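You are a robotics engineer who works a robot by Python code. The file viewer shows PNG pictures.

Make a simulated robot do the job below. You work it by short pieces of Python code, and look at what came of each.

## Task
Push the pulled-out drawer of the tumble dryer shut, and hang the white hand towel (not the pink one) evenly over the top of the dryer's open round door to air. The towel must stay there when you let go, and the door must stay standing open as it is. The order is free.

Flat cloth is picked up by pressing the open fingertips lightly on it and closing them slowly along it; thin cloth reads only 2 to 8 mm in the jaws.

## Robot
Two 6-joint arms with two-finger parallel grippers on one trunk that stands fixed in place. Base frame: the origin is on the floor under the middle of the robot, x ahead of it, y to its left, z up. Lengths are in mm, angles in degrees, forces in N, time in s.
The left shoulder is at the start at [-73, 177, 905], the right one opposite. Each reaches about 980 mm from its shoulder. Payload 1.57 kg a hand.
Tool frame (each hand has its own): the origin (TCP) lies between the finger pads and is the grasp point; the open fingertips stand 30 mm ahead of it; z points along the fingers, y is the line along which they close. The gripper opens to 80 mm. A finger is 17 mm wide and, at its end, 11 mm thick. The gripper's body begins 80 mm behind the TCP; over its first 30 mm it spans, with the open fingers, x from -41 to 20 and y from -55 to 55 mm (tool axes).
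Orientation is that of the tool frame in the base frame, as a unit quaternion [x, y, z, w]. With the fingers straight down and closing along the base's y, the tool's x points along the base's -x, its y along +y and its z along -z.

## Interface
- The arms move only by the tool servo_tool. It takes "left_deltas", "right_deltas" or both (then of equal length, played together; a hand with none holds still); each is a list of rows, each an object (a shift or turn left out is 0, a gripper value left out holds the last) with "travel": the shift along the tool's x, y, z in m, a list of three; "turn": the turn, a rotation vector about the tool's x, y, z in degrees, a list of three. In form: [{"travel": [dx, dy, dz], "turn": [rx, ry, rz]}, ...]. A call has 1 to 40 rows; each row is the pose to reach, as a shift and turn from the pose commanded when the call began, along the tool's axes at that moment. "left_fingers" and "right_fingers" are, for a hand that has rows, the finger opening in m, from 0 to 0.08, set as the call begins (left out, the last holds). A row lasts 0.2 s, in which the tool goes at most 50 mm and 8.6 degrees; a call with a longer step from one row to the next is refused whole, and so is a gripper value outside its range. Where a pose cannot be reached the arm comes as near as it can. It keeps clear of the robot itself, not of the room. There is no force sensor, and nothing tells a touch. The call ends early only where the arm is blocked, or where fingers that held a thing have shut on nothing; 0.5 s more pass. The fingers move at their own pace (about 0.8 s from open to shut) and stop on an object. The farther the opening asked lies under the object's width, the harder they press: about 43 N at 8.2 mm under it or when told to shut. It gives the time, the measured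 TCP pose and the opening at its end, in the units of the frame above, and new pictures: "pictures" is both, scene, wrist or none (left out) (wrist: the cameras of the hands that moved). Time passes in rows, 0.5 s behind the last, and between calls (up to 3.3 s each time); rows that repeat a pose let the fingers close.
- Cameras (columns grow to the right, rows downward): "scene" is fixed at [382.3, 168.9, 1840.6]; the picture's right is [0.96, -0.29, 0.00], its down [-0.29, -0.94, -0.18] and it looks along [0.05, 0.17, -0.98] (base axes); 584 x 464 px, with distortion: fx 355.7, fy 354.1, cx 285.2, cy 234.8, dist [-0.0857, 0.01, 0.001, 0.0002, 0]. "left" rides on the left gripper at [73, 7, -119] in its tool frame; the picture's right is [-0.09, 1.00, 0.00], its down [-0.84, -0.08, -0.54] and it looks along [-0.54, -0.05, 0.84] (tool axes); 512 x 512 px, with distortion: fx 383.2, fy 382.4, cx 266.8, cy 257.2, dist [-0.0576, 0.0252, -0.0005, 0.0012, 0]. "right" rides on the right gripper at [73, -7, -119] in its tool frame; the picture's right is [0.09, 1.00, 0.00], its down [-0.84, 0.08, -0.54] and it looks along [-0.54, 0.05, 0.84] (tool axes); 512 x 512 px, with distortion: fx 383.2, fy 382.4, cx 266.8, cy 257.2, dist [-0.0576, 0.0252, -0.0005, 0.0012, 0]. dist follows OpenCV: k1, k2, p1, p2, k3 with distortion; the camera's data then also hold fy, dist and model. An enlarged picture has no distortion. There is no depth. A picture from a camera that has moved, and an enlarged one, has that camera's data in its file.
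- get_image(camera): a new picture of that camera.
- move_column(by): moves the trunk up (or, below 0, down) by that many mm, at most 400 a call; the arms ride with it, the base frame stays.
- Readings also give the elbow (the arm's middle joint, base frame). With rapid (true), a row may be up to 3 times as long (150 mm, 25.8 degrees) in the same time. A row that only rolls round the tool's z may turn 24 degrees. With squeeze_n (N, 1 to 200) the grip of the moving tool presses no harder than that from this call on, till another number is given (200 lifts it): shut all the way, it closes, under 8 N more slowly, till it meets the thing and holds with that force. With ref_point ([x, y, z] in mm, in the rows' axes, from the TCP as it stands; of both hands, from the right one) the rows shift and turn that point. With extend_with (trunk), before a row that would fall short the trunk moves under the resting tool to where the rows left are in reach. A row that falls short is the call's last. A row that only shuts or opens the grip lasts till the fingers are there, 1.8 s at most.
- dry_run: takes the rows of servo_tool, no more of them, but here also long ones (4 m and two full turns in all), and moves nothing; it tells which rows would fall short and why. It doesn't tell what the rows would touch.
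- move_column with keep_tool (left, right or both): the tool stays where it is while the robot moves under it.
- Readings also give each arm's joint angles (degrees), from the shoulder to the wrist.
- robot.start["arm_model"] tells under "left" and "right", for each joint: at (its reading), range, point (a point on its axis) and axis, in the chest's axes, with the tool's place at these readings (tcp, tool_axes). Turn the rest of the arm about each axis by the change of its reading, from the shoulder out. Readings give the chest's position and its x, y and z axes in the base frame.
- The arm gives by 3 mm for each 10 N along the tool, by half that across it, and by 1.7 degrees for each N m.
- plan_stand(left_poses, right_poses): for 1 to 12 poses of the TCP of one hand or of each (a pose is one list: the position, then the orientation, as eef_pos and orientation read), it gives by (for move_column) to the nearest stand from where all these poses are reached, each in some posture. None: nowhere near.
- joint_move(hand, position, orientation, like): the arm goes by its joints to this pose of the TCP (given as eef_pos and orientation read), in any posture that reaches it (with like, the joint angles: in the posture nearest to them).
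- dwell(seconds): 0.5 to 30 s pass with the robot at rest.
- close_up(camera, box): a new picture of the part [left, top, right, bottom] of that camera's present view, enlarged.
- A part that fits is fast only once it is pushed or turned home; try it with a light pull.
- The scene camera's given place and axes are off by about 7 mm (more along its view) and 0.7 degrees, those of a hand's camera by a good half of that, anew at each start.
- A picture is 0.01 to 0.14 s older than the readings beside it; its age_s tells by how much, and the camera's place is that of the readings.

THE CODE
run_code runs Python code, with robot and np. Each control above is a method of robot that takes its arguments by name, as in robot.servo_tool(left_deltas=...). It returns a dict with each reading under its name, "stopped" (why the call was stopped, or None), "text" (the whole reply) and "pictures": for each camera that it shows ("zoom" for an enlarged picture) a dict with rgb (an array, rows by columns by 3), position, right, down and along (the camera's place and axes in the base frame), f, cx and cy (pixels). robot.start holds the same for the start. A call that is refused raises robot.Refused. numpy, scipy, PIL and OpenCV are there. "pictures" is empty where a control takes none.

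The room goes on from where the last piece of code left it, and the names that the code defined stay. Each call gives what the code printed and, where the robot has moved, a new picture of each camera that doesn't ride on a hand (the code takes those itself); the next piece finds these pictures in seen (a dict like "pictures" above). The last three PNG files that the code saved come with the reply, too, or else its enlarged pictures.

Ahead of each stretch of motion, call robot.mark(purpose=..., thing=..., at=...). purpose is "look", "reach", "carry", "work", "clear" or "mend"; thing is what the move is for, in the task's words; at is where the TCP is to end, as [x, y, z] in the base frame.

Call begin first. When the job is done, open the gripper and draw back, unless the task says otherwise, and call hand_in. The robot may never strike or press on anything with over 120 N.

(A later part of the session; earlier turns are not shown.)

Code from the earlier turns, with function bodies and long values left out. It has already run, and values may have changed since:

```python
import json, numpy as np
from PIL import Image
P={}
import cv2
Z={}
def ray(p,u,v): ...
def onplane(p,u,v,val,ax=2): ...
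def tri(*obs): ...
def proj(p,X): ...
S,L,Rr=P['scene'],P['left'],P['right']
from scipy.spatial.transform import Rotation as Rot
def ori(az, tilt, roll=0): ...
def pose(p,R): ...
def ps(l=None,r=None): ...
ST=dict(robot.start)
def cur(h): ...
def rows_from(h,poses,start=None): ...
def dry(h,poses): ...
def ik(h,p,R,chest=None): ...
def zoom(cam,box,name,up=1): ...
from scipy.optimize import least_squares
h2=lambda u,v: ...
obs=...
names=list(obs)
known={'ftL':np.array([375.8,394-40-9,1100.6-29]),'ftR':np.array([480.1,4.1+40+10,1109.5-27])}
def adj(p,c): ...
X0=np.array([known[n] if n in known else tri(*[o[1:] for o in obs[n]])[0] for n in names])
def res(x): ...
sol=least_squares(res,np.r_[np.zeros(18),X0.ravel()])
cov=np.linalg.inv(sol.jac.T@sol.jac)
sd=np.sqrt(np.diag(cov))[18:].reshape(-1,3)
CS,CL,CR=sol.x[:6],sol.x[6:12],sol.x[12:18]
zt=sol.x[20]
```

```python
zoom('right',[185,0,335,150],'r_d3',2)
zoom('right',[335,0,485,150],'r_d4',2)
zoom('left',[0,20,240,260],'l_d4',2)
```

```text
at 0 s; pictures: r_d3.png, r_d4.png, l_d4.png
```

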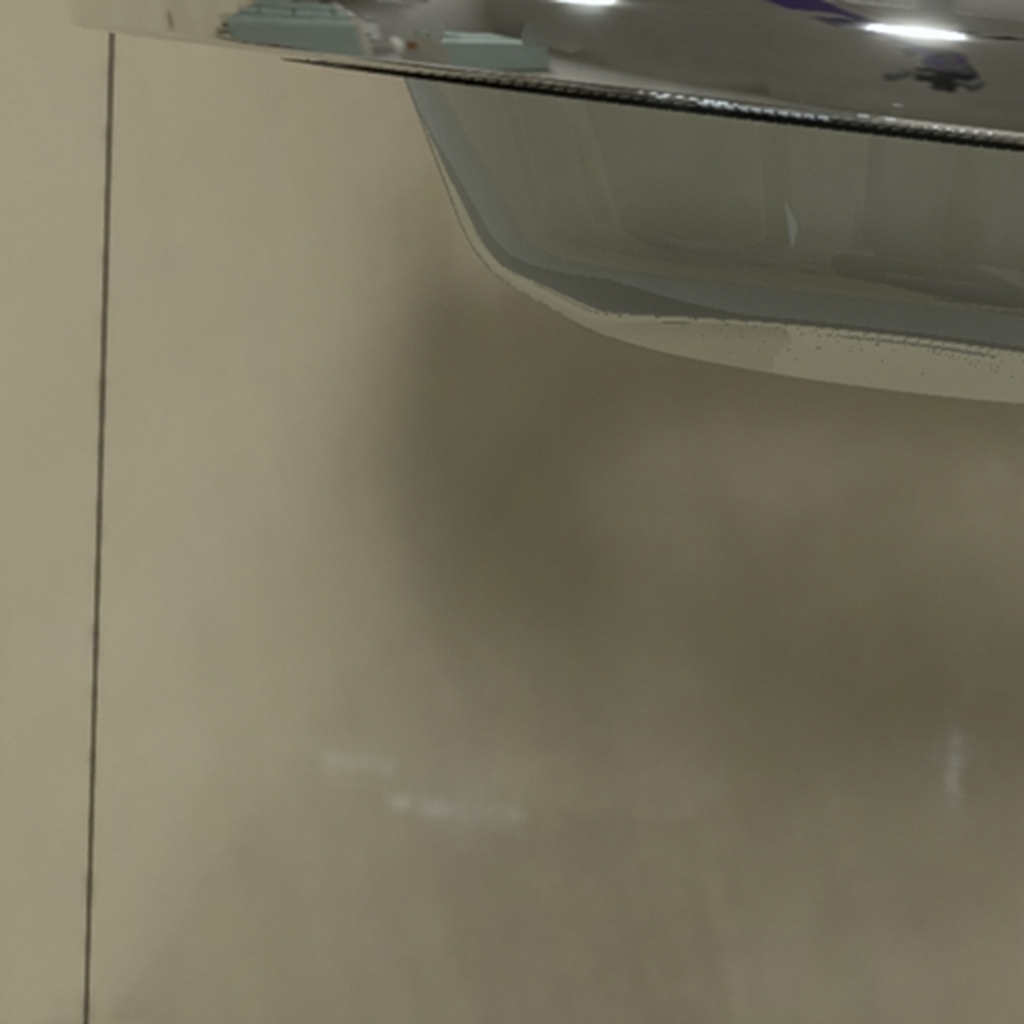

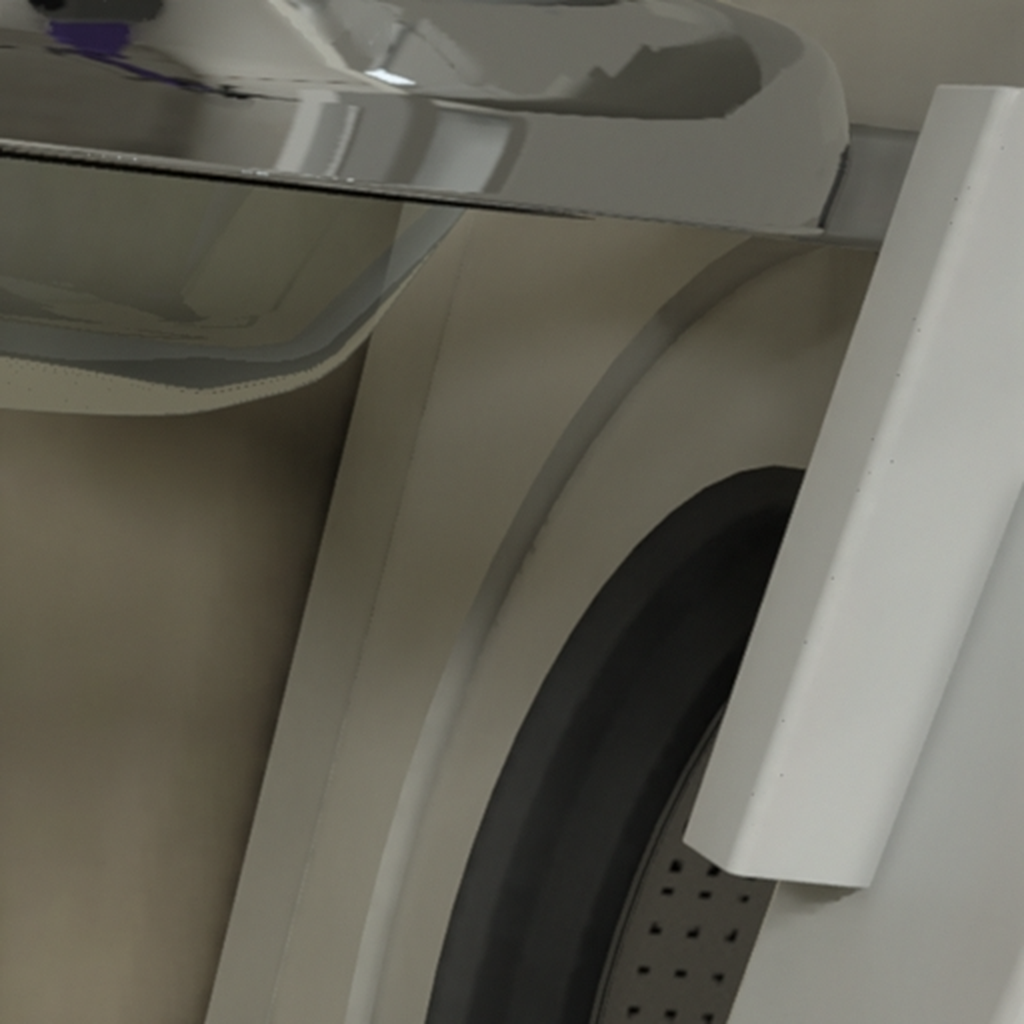

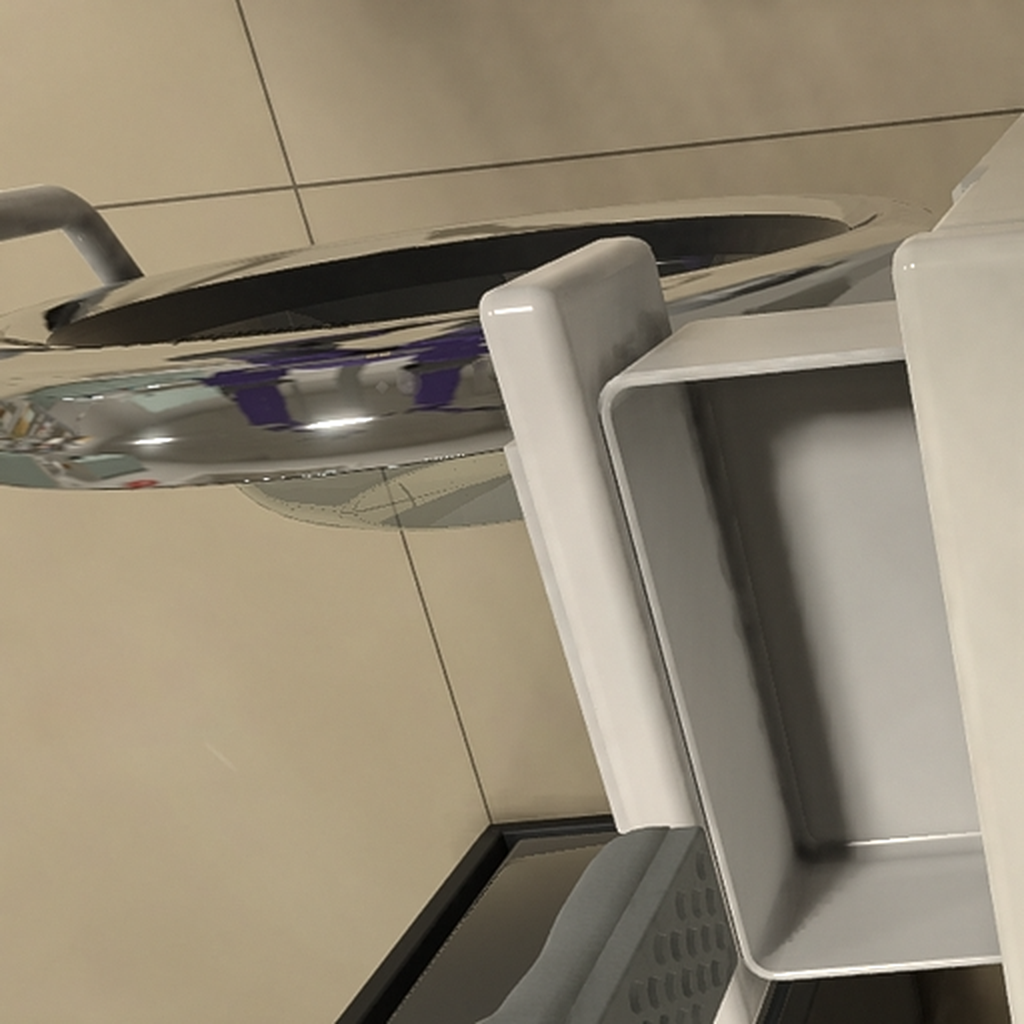

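```python
th=np.radians(np.linspace(-20,200,2200))
def circ(x,off=0,dr=0,th=th):
    a=np.radians(x[4]);e=np.array([-np.sin(a),np.cos(a),0]);n=np.array([np.cos(a),np.sin(a),0])
    return x[:3]+off*n+(x[3]+dr)*(np.outer(np.cos(th),e)+np.outer(np.sin(th),[0,0,1]))
cams={k:adj(Z[k],{'s':CS,'l':CL,'r':CR}[k[0]]) for k in Z}
edge={'r_d3':[h2(*q) for q in [(110,33),(400,76),(700,111),(1020,150)]],
'r_d4':[h2(*q) for q in [(300,189),(590,219)]],
'l_door2':[(0,361),(80,366),(200,362),(300,352),(400,339),(455,331)],
's_door2':[(300,205),(322,290)]}
def rd(x):
    r=[];c=circ(x)
    for k,pts in edge.items():
        uv=proj(cams[k],c)
        for q in pts:
            i=min(np.argmin(np.linalg.norm(uv-q,axis=1)),len(uv)-2);t=uv[i+1]-uv[i];t/=np.linalg.norm(t);d=q-uv[i]
            r.append((t[0]*d[1]-t[1]*d[0])/cams[k]['f']/.0015)
    r.append((proj(cams['r_d3'],c)[:,0].min()-h2(75,28)[0])/cams['r_d3']['f']/.0015)
    r.append((proj(cams['r_d4'],c)[:,0].max()-h2(826,230)[0])/cams['r_d4']['f']/.0015)
    r.append((proj(cams['s_b'],c)[:,1].max()-h2(205,418)[1])/cams['s_b']['f']/.0015)
    r.append((x[1]+x[3]-320)/15)
    return np.array(r)
s2=least_squares(rd,[400,90,450,230,0]);print(s2.x.round(1),s2.fun.round(1),np.sqrt(np.diag(np.linalg.inv(s2.jac.T@s2.jac))).round(1))
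DOOR=s2.x
# porthole on the front plane
pts=np.array([onplane(cams['r_door'],u,v,337,1) for u,v in [(415,127),(390,138),(365,170),(343,220),(330,280),(331,330),(345,368),(365,381)]]);print(pts.round())
f=least_squares(lambda c:np.hypot(pts[:,0]-c[0],pts[:,2]-c[1])-c[2],[640,450,170]);print(f.x,f.fun.round(1))
for k in ['s_door2','l_d4','r_door']:
    im=cv2.resize(Z[k]['rgb'],None,fx=2,fy=2)
    for off,dr,col in [(0,0,(255,0,0)),(-25,0,(0,255,0)),(-45,-35,(0,0,255))]:
        uv=proj(cams[k],circ(DOOR,off,dr,np.linspace(0,6.283,200)))*2+.5
        cv2.polylines(im,[uv.astype(np.int32)],False,col,1)
    Image.fromarray(im).save('o_'+k+'.png')
```

```text
[409.5  98.9 439.5 225.9  -0.5] [ 1.7 -0.7 -0.7 -1.  -0.4  0.8 -0.2 -0.3 -0.4  0.2  0.5  0.5 -0.3  0.7
 -0.3 -0.1 -0.4  0.3] [0.3 0.7 2.6 1.1 0.1]
[[463. 337. 475.]
 [482. 337. 414.]
 [530. 337. 362.]
 [607. 337. 332.]
 [696. 337. 349.]
 [755. 337. 410.]
 [774. 337. 499.]
 [756. 337. 568.]]
[619.75989716 488.40764201 156.69214599] [ 0.9 -0.3 -1.6 -0.   2.6 -0.7 -2.1  1.3]
at 0 s; pictures: o_s_door2.png, o_l_d4.png, o_r_door.png
```

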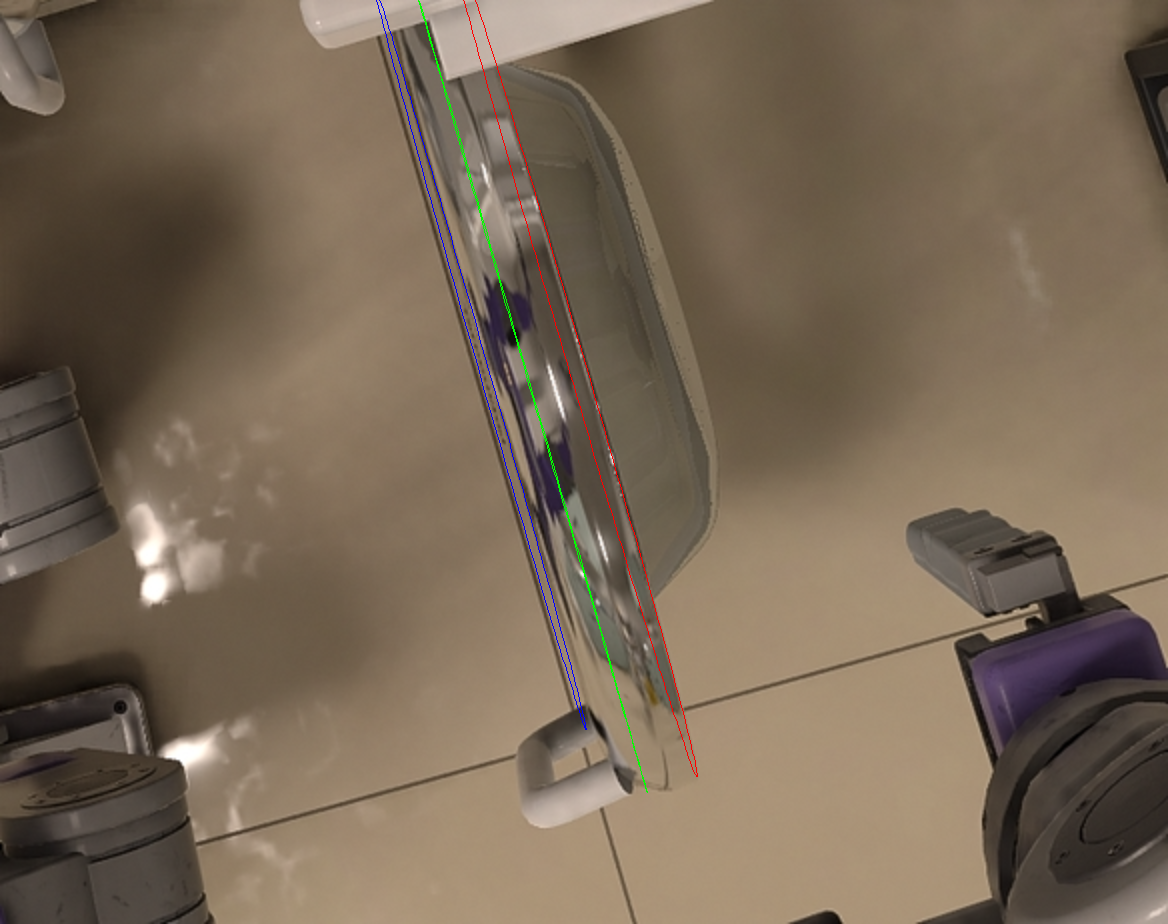

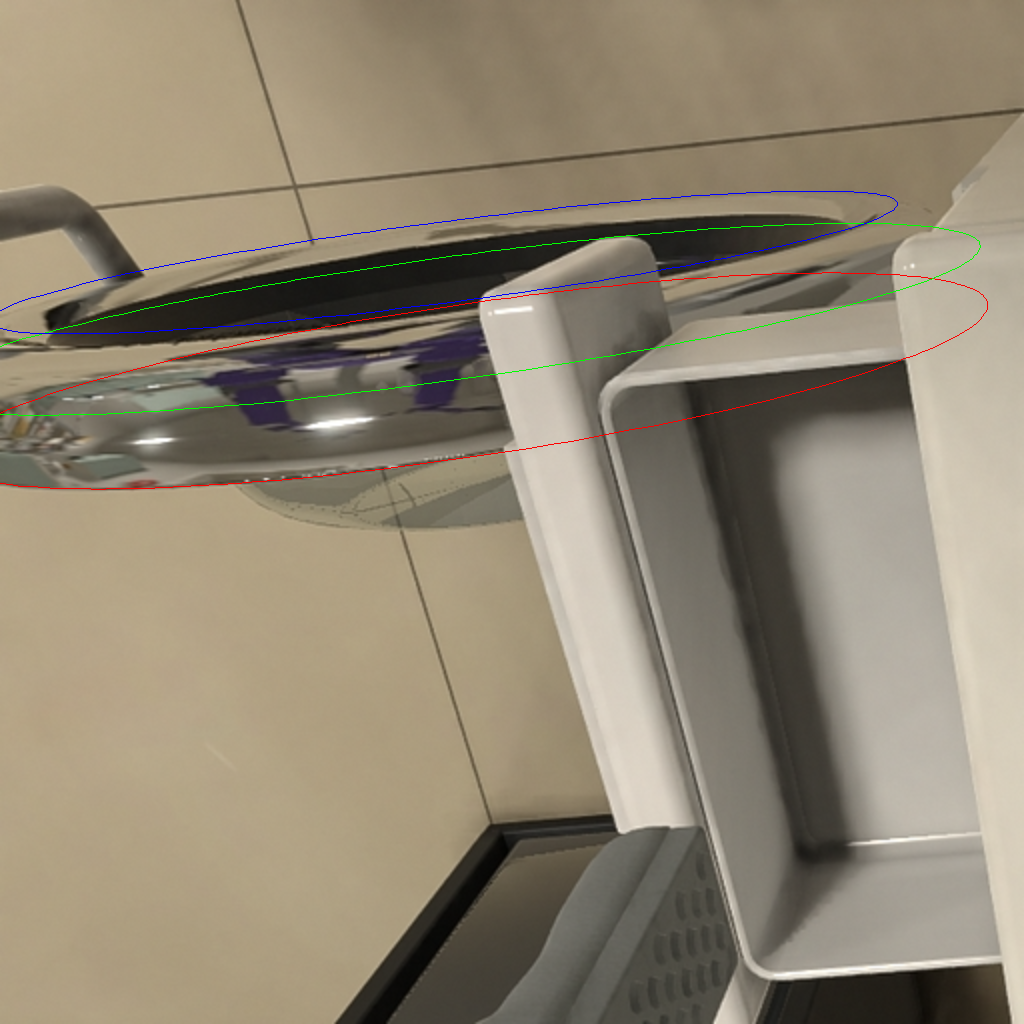

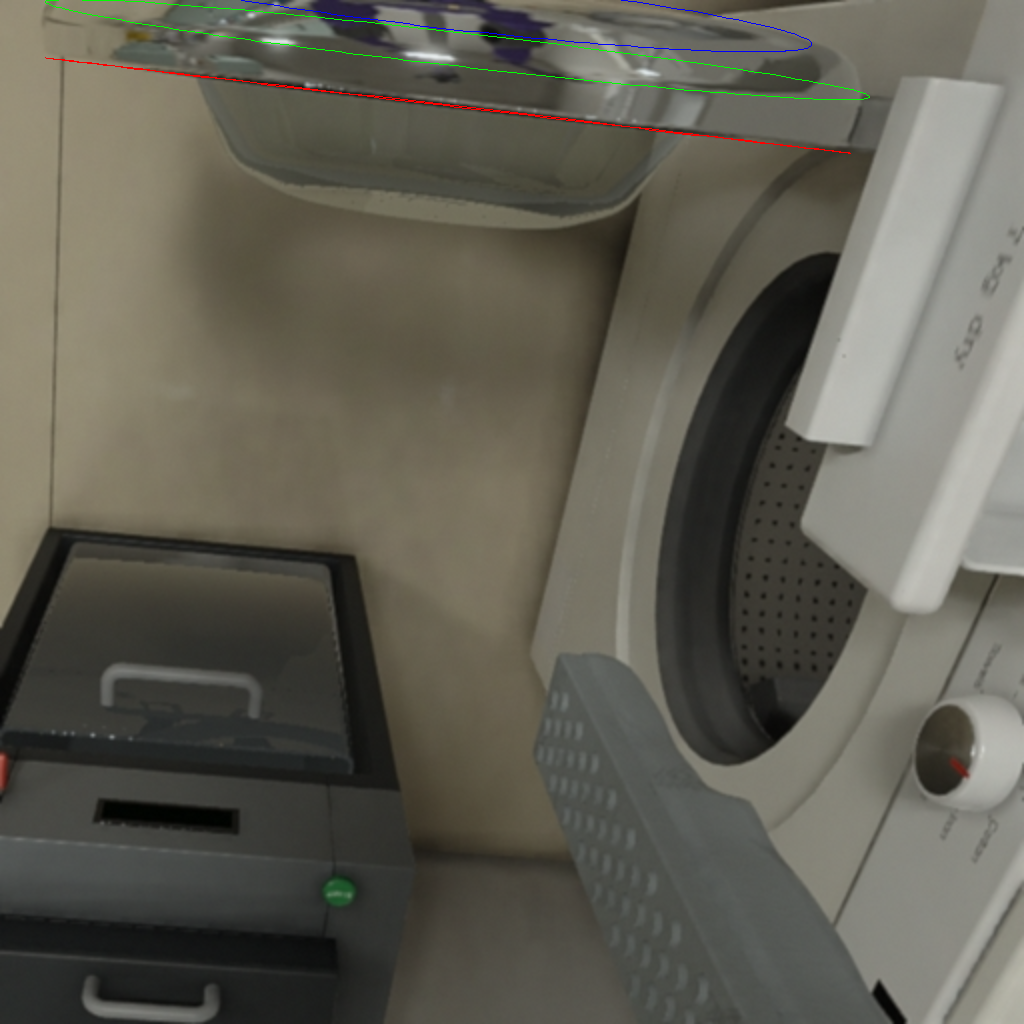

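```python
print('panel corners',[onplane(cams['r_door'],*h2(u,v),243,1).round() for u,v in [(893,603),(803,525)]])
print('panel back top',onplane(cams['r_door'],*h2(938,605),546,0).round(), 'fascia at tray',onplane(cams['r_door'],*h2(993,580),348,1).round())
for u,v in [(486,330),(560,320),(618,825),(688,820),(600,405)]: print(onplane(cams['l_d4'],*h2(u,v),828).round(1))
for u,v in [(897,300),(1005,1000)]: print('top edge',onplane(cams['l_d4'],*h2(u,v),847).round(1))
from scipy.interpolate import PchipInterpolator, CubicSpline
from scipy.spatial.transform import RotationSpline
def plan(way,vmax=42,wmax=7.5,acc=0.34,starts=None):
    # way: {hand:[(p,R),...]} equal length; smooth path through the way points, eased at both ends
    W={h:[(starts or {}).get(h) or cur(h)]+list(w) for h,w in way.items()}
    n=len(next(iter(W.values())))
    seg=[max(max(np.linalg.norm(np.array(w[i+1][0])-w[i][0])/vmax,np.degrees(Rot.from_matrix(w[i][1].T@w[i+1][1]).magnitude())/wmax,1e-3) for w in W.values()) for i in range(n-1)]
    t=np.r_[0,np.cumsum(seg)];tt=np.linspace(0,t[-1],600)
    F={h:(PchipInterpolator(t,np.array([q[0] for q in w],float)),PchipInterpolator(t,np.array([Rot.from_matrix(w[0][1].T@q[1]).as_rotvec() for q in w])),w[0][1]) for h,w in W.items()}
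    ds=np.zeros(599)+1e-9
    for fp,fr,R0 in F.values():
        rr=Rot.from_rotvec(fr(tt))
        ds=np.maximum(ds,np.maximum(np.linalg.norm(np.diff(fp(tt),axis=0),axis=1)/vmax,np.degrees((rr[:-1].inv()*rr[1:]).magnitude())/wmax))
    s=np.r_[0,np.cumsum(ds)];N=1
    while True:
        k=np.arange(N);v=np.minimum(1,np.minimum(k+1,N-k)*acc)
        if v.sum()>=s[-1]: break
        N+=1
    tk=np.interp(np.cumsum(v)/v.sum()*s[-1],s,tt)
    return {h:[(fp(x),R0@Rot.from_rotvec(fr(x)).as_matrix()) for x in tk] for h,(fp,fr,R0) in F.items()}
CMD={h:cur(h) for h in('left','right')}
def dry2(tr):
    try: return robot.dry_run(**{h+'_deltas':rows_from(h,q,CMD[h]) for h,q in tr.items()})['text']
    except robot.Refused as e: return 'REF '+str(e)
def run(tr,**kw):
    r=robot.servo_tool(**{h+'_deltas':rows_from(h,q,CMD[h]) for h,q in tr.items()},**kw)
    ST.update(r)
    print(r['text'])
    for h,q in tr.items():
        CMD[h]=(np.array(q[-1][0],float),q[-1][1])
        print(h,'err',(cur(h)[0]-CMD[h][0]).round(1),Rot.from_matrix(cur(h)[1]@CMD[h][1].T).as_rotvec(degrees=True).round(2))
    return r
Rp=ori(70,45)
tr=plan({'right':[((452,120,890),ori(62,40)),((446,200,826),Rp)]},starts=CMD)
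print(len(tr['right']));
for p,R in tr['right'][::3]+[((446,303,826),Rp)]: print(np.round(p),ik('right',p,R))
print(dry2({'right':tr['right']+[((446,303,826),Rp)]}))
for z in (650,610,570):
    print(z,ik('left',(320,205,z),ori(-90,0)),dry('left',[((320,205,z),ori(-90,0))]),dry('right',[((320,-5,z),ori(-20,0))]))
```

```text
panel corners [array([549., 243., 828.]), array([547., 243., 741.])]
panel back top [546. 256. 834.] fascia at tray [570. 348. 724.]
[349.2 248.3 828. ]
[348.7 265.9 828. ]
[475.6 244.6 828. ]
[475.9 264.  828. ]
[367.8 269.9 828. ]
top edge [349.3 346.8 847. ]
top edge [530.  345.3 847. ]
15
[ 479.    4. 1105.] {'j': [-21.3, 27.0, 48.7, -3.9, 78.7, 19.7], 'd': 648, 'elbow': [126.0, -121.0, 1178.0], 'w0': [383.0, -34.0, 1342.0], 'wrist': [475.0, 2.0, 1325.0]}
[ 473.   11. 1065.] {'j': [-21.0, 11.6, 66.3, -1.7, 68.2, 3.1], 'd': 586, 'elbow': [53.0, -152.0, 1223.0], 'w0': [342.0, -48.0, 1298.0], 'wrist': [434.0, -12.0, 1280.0]}
[ 466.   36. 1010.] {'j': [-20.6, 3.8, 81.6, 6.3, 58.0, -18.2], 'd': 514, 'elbow': [11.0, -169.0, 1237.0], 'w0': [308.0, -59.0, 1228.0], 'wrist': [400.0, -24.0, 1211.0]}
[457.  86. 934.] {'j': [-21.1, 4.7, 99.3, 20.2, 52.2, -42.5], 'd': 448, 'elbow': [16.0, -167.0, 1236.0], 'w0': [293.0, -54.0, 1131.0], 'wrist': [385.0, -18.0, 1114.0]}
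[448. 167. 849.] {'j': [-25.2, 16.5, 116.3, 31.3, 51.1, -57.7], 'd': 426, 'elbow': [74.0, -136.0, 1212.0], 'w0': [301.0, -15.0, 1026.0], 'wrist': [390.0, 28.0, 1009.0]}
[446 303 826] {'j': [-37.0, 29.6, 115.5, 25.4, 46.0, -47.7], 'd': 483, 'elbow': [115.0, -75.0, 1173.0], 'w0': [314.0, 97.0, 996.0], 'wrist': [393.0, 157.0, 982.0]}
every row is in reach
650 {'j': [4.2, 23.6, 150.4, 0.8, 79.3, -94.3], 'd': 297, 'elbow': [120.0, 186.0, 1188.0], 'w0': [222.0, 198.0, 889.0], 'wrist': [320.0, 205.0, 870.0]} every row is in reach every row is in reach
610 {'j': [4.1, 31.6, 157.4, 0.8, 79.3, -94.2], 'd': 301, 'elbow': [157.0, 189.0, 1159.0], 'w0': [222.0, 198.0, 849.0], 'wrist': [320.0, 205.0, 830.0]} every row is in reach every row is in reach
570 {'j': [4.1, 39.7, 163.5, 0.8, 79.3, -94.1], 'd': 311, 'elbow': [190.0, 192.0, 1124.0], 'w0': [222.0, 198.0, 809.0], 'wrist': [320.0, 205.0, 790.0]} every row is in reach every row is in reach
at 0 s; pictures: scene
```

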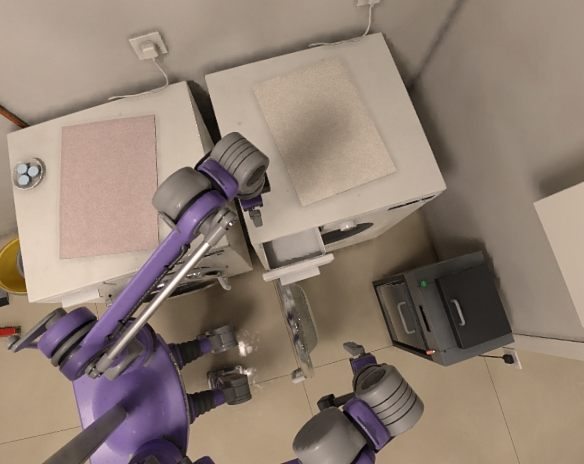

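```python
robot.mark(purpose='reach',thing='pulled-out drawer of the tumble dryer',at=[446,200,826])
r=run(tr,right_fingers=0.0,pictures='wrist')
def snap(c,name=None,up=2):
    p=robot.get_image(camera=c)['pictures'][c];P[name or c]=p
    im=Image.fromarray(p['rgb']);im.resize((im.width*up,im.height*up),Image.LANCZOS).save((name or c)+'.png');return p
snap('right','r1');zoom('left',[0,20,280,300],'l1',2)
```

```text
t: 3.5
left_eef_pos: [375.8, 394.0, 1100.7]
left_orientation: [0.001, 1.0, 0.0, 0.0]
left_grip_width: 80.0
left_joint angles: [30.9, 7.9, 0.0, 61.3, 5.5, 80.8, -31.3]
left_elbow: [26.5, 200.4, 1230.8]
right_eef_pos: [447.3, 199.2, 824.4]
right_orientation: [-0.529, 0.757, 0.219, 0.314]
right_grip_width: 0.2
right_joint angles: [-27.2, 21.7, 0.0, 120.0, 33.2, 50.8, -59.2]
right_elbow: [98.9, -115.4, 1197.6]
right joints allow a turn about the tool's z of: [230.0, -110.0]
trunk travel left (down, up): [-187.0, 140.0]
chest position: [-102.7, -0.6, 910.2]
chest axes: [[0.9826, 0.0, -0.1857], [0.0, 1.0, 0.0001], [0.1857, -0.0001, 0.9826]]
right err [ 1.3 -0.8 -1.6] [ 0.02 -0.05 -0.12]
at 4 s; pictures: scene, r1.png, l1.png
```

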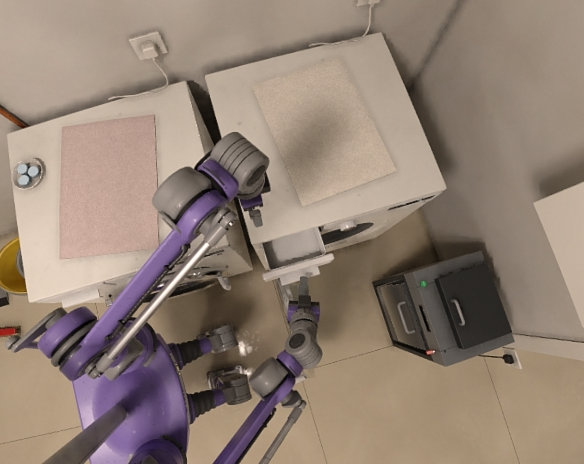

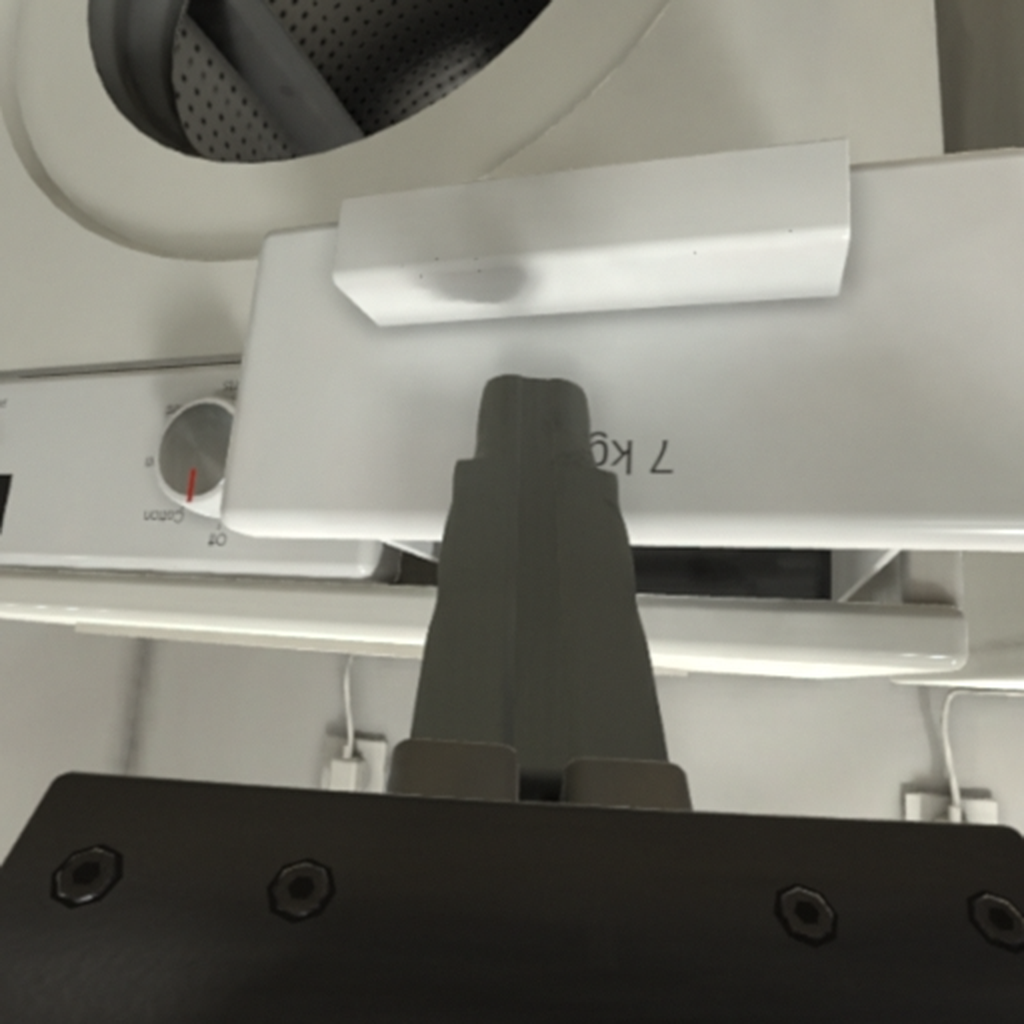

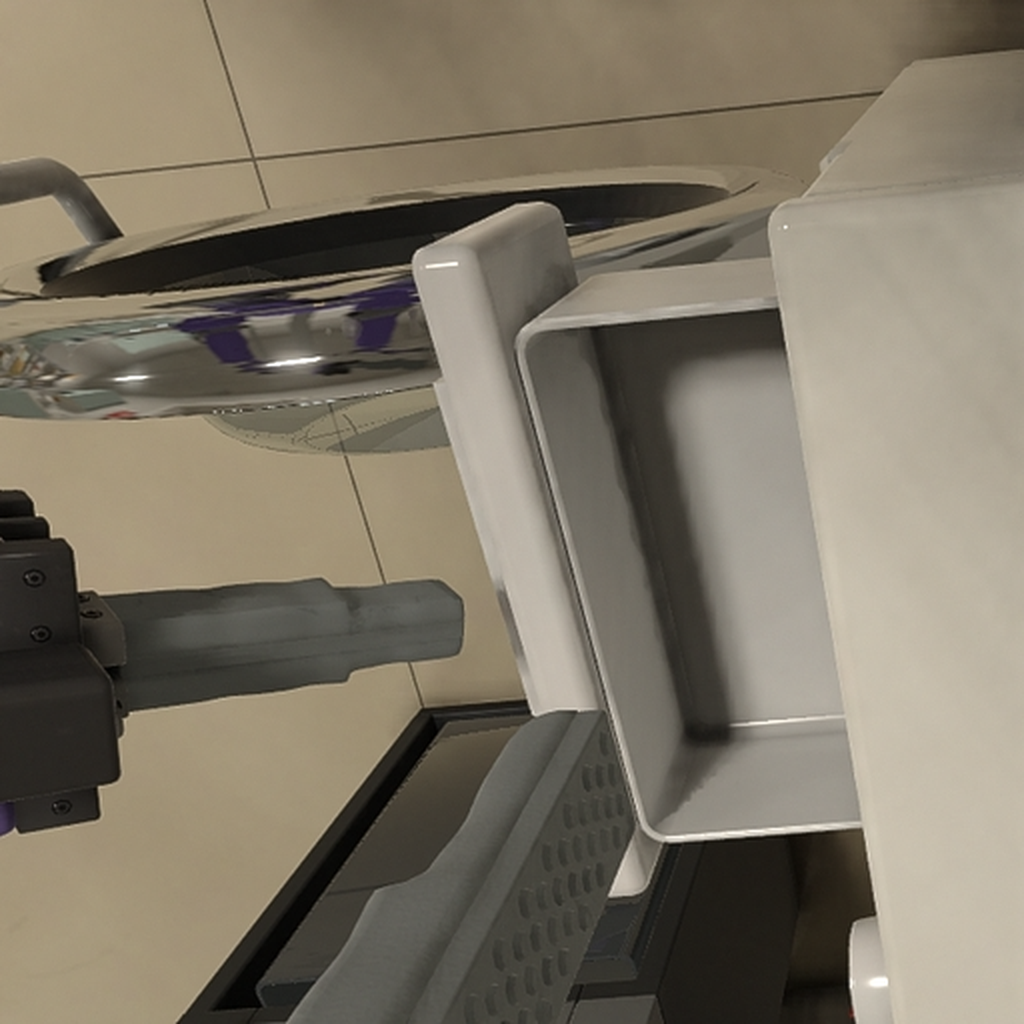

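```python
zoom('right',[0,250,200,400],'r_top1',2)
robot.mark(purpose='work',thing='pulled-out drawer of the tumble dryer',at=[446,301,826])
tr=plan({'right':[((446,301,826),Rp)]},vmax=16,starts=CMD)
r=run(tr)
snap('right','r2');zoom('left',[110,40,350,280],'l2',2)
```

```text
t: 5.6
left_eef_pos: [375.9, 394.0, 1100.7]
left_orientation: [0.001, 1.0, 0.0, 0.0]
left_grip_width: 80.0
left_joint angles: [30.8, 7.9, 0.0, 61.3, 5.5, 80.8, -31.3]
left_elbow: [26.3, 202.8, 1234.9]
right_eef_pos: [447.4, 299.3, 826.1]
right_orientation: [-0.53, 0.756, 0.22, 0.313]
right_grip_width: 0.2
right_joint angles: [-36.5, 29.4, 0.0, 115.7, 25.8, 46.2, -48.2]
right_elbow: [111.5, -76.7, 1172.2]
right joints allow a turn about the tool's z of: [220.0, -120.0]
trunk travel left (down, up): [-187.0, 140.0]
chest position: [-102.7, -0.6, 910.2]
chest axes: [[0.9826, 0.0, -0.1857], [0.0, 1.0, 0.0001], [0.1857, -0.0001, 0.9826]]
right err [ 1.4 -1.7  0.1] [0.03 0.04 0.09]
at 6 s; pictures: scene, r_top1.png, r2.png, l2.png
```

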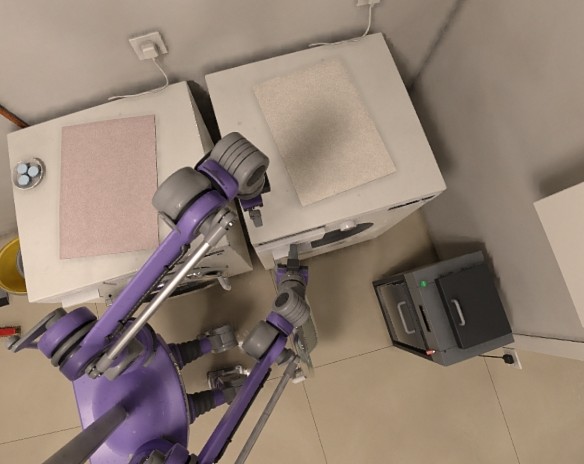

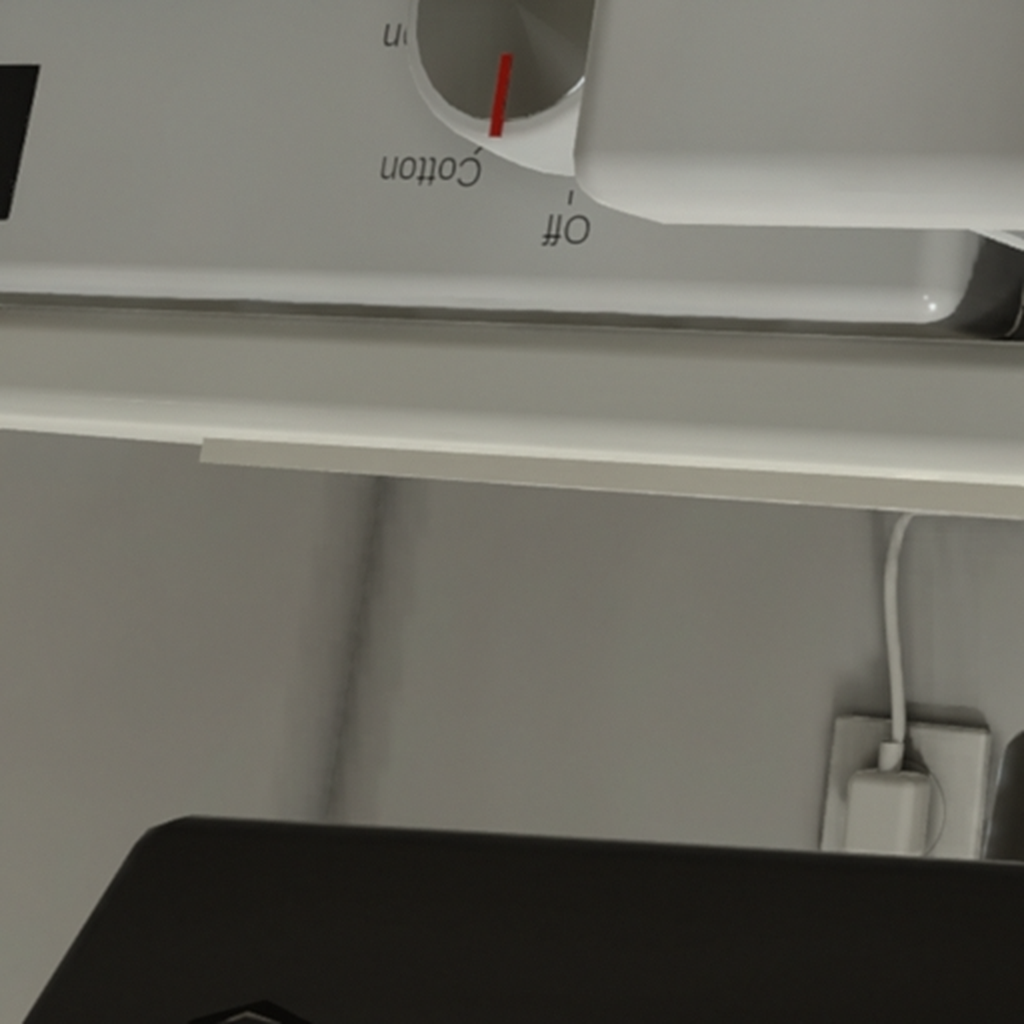

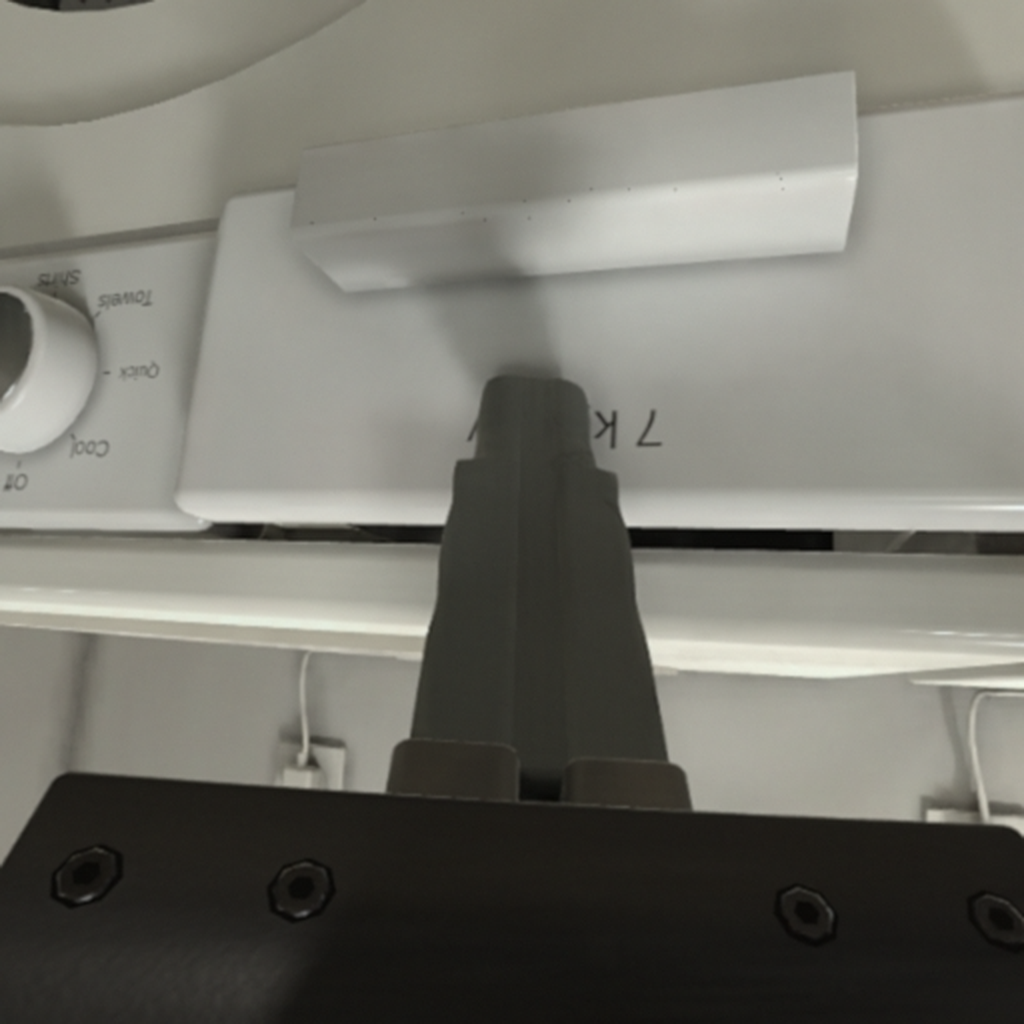

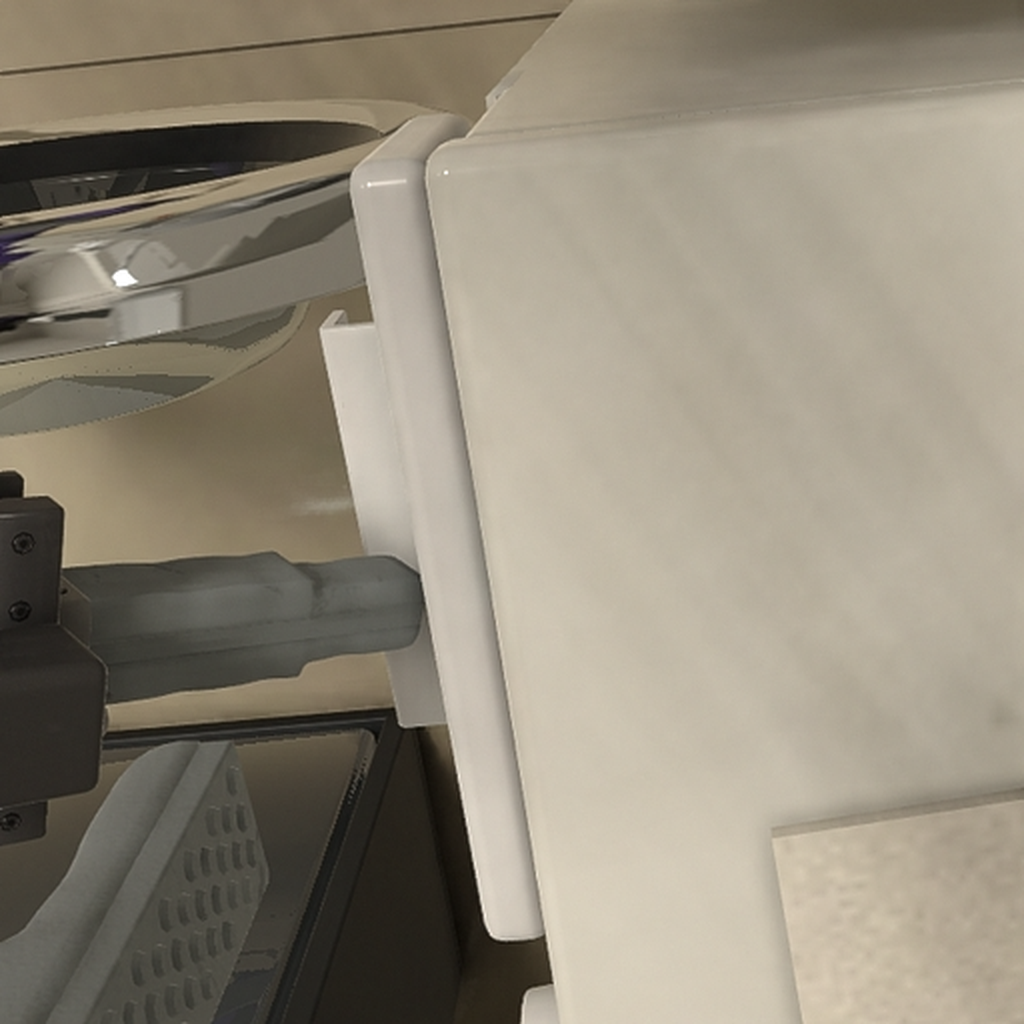

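```python
print('off tick',tri((Z['r_top1'],*h2(570,197)),(P['r2'],*h2(19,464))))
print('off text',tri((Z['r_top1'],*h2(577,229)),(P['r2'],*h2(21,484))))
print('fascia corner glint',tri((Z['r_top1'],*h2(929,302)),(P['r2'],*h2(202,522))))
print('handle root now',tri((P['r2'],*h2(845,250)),(adj(Z['l2'],CL),*h2(378,322))))
print('handle tip L',tri((P['r2'],*h2(857,177)),(adj(Z['l2'],CL),*h2(320,329))), tri((P['r2'],*h2(857,177)),(Z['l2'],*h2(320,329))))
print('handle tip R',tri((P['r2'],*h2(292,232)),(adj(Z['l2'],CL),*h2(399,726))), tri((P['r2'],*h2(292,232)),(Z['l2'],*h2(399,726))))
print('towel C top',onplane(Z['r_top1'],*h2(200,462),435,1),'dryer edge',onplane(Z['r_top1'],*h2(100,436),352,1), Z['r_top1']['position'])
print('towel D top',onplane(P['r1'],*h2(430,660),411,1),onplane(P['r2'],*h2(420,660),411,1))
```

```text
off tick (array([642.3, 349.6, 798.9]), [1.1, 1.1])
off text (array([640.5, 350.4, 805.2]), [1.6, 1.6])
fascia corner glint (array([574.1, 362.1, 815.2]), [1.5, 1.5])
handle root now (array([388.2, 316.2, 769. ]), [1.8, 1.8])
handle tip L (array([388.4, 299.2, 764.7]), [0.9, 0.9]) (array([390.5, 296.5, 767.1]), [0.8, 0.8])
handle tip R (array([507.4, 298.1, 763.2]), [0.0, 0.0]) (array([508.8, 296.6, 764.9]), [2.4, 2.4])
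towel C top [809.14653227 435.         846.97297817] dryer edge [743.7724701 352.        845.1394251] [407.   68.4 855.7]
towel D top [559.81502944 411.         849.69025413] [517.71817668 411.         853.80072625]
at 6 s; pictures: none, as the robot has not moved
```

```python
def run(tr,quiet=True,**kw):
    r=robot.servo_tool(**{h+'_deltas':rows_from(h,q,CMD[h]) for h,q in tr.items()},**kw)
    ST.update(r)
    if not quiet or r['stopped']: print(r['text'])
    for h,q in tr.items():
        CMD[h]=(np.array(q[-1][0],float),q[-1][1])
        print('t',r['t'],h,cur(h)[0],'err',(cur(h)[0]-CMD[h][0]).round(1),Rot.from_matrix(cur(h)[1]@CMD[h][1].T).as_rotvec(degrees=True).round(2),'grip',r[h+'_grip_width'],'stopped',r['stopped'],'chest',r['chest position'])
    return r
robot.mark(purpose='work',thing='pulled-out drawer of the tumble dryer',at=[446,324,826])
for y in (312,321,326):
    r=run(plan({'right':[((446,y,826),Rp)]},vmax=16,starts=CMD))
    if r['stopped'] or y-cur('right')[0][1]>3.0: break
snap('right','r3');zoom('left',[110,40,350,280],'l3',2)
```

```text
t 6.6 right [446.9 310.2 825.8] err [ 0.9 -1.8 -0.2] [ 0.09 -0.05  0.06] grip 0.2 stopped None chest [-102.7, -0.6, 910.2]
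t 7.5 right [446.4 317.9 826.2] err [ 0.4 -3.1  0.2] [-0.08  0.02 -0.01] grip 0.2 stopped None chest [-102.8, -0.8, 910.2]
at 7 s; pictures: scene, r3.png, l3.png
```

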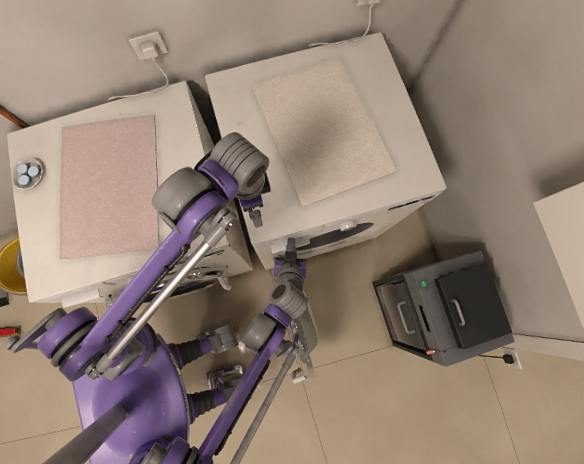

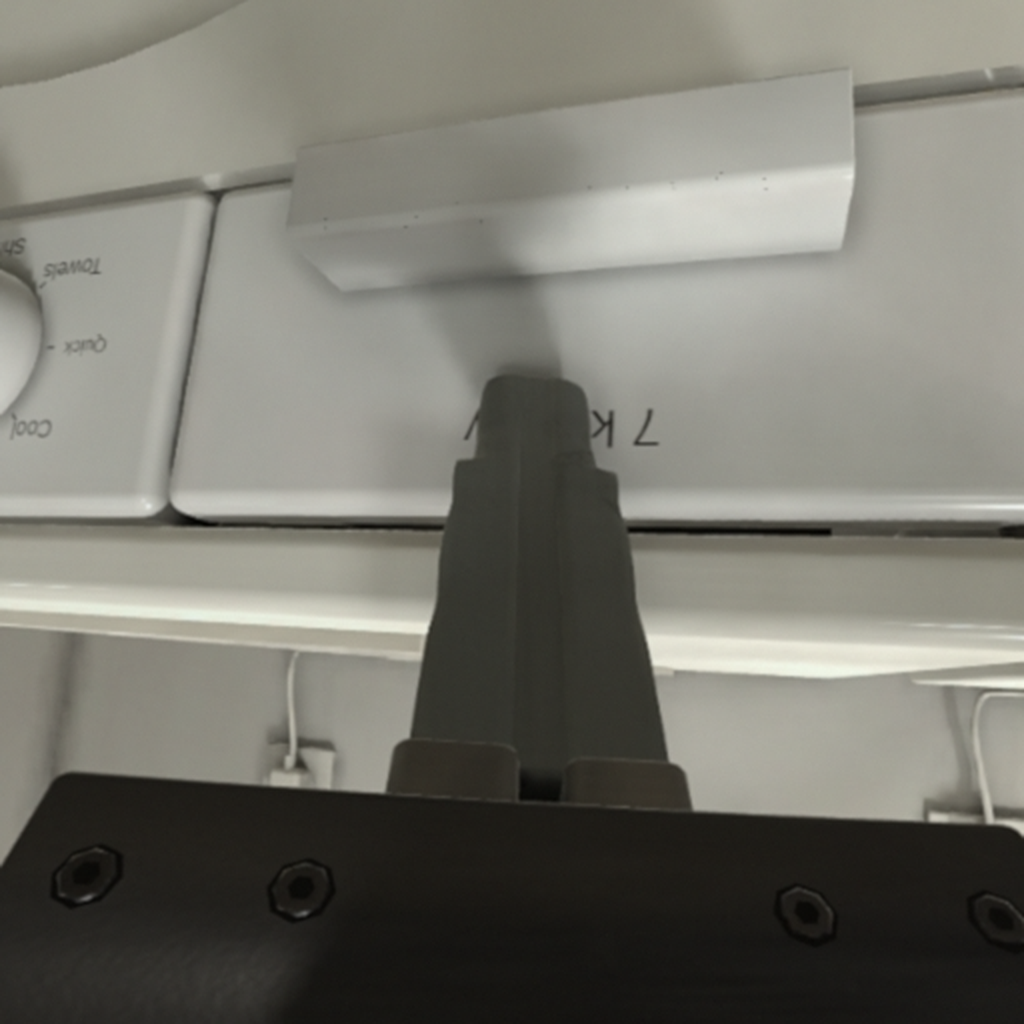

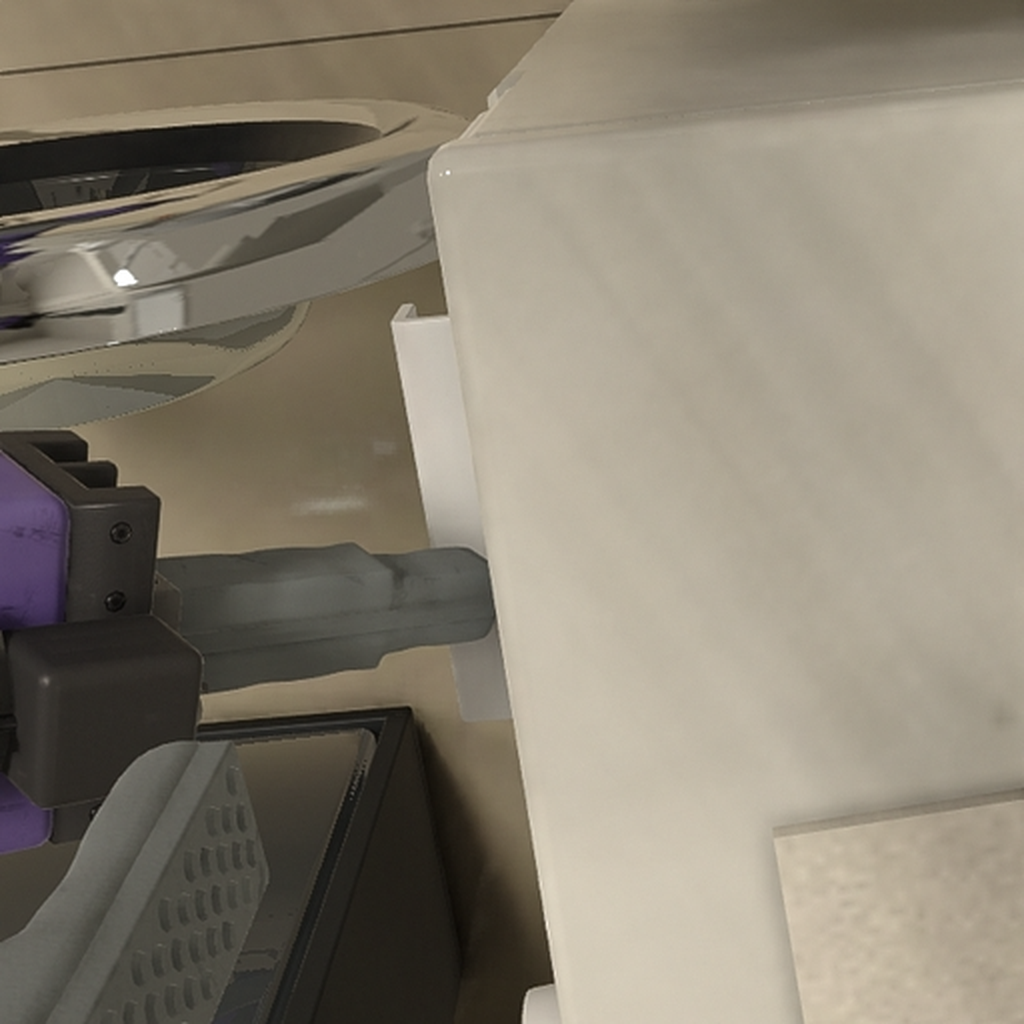

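```python
r=run(plan({'right':[((446,324,826),Rp)]},vmax=16,starts=CMD))
zoom('right',[0,60,240,300],'r4',2)
```

```text
t 7.9 right [446.2 320.  824.1] err [ 0.2 -4.  -1.9] [-0.27  0.14  0.21] grip 0.2 stopped None chest [-103.0, -0.9, 910.8]
at 8 s; pictures: scene, r4.png
```

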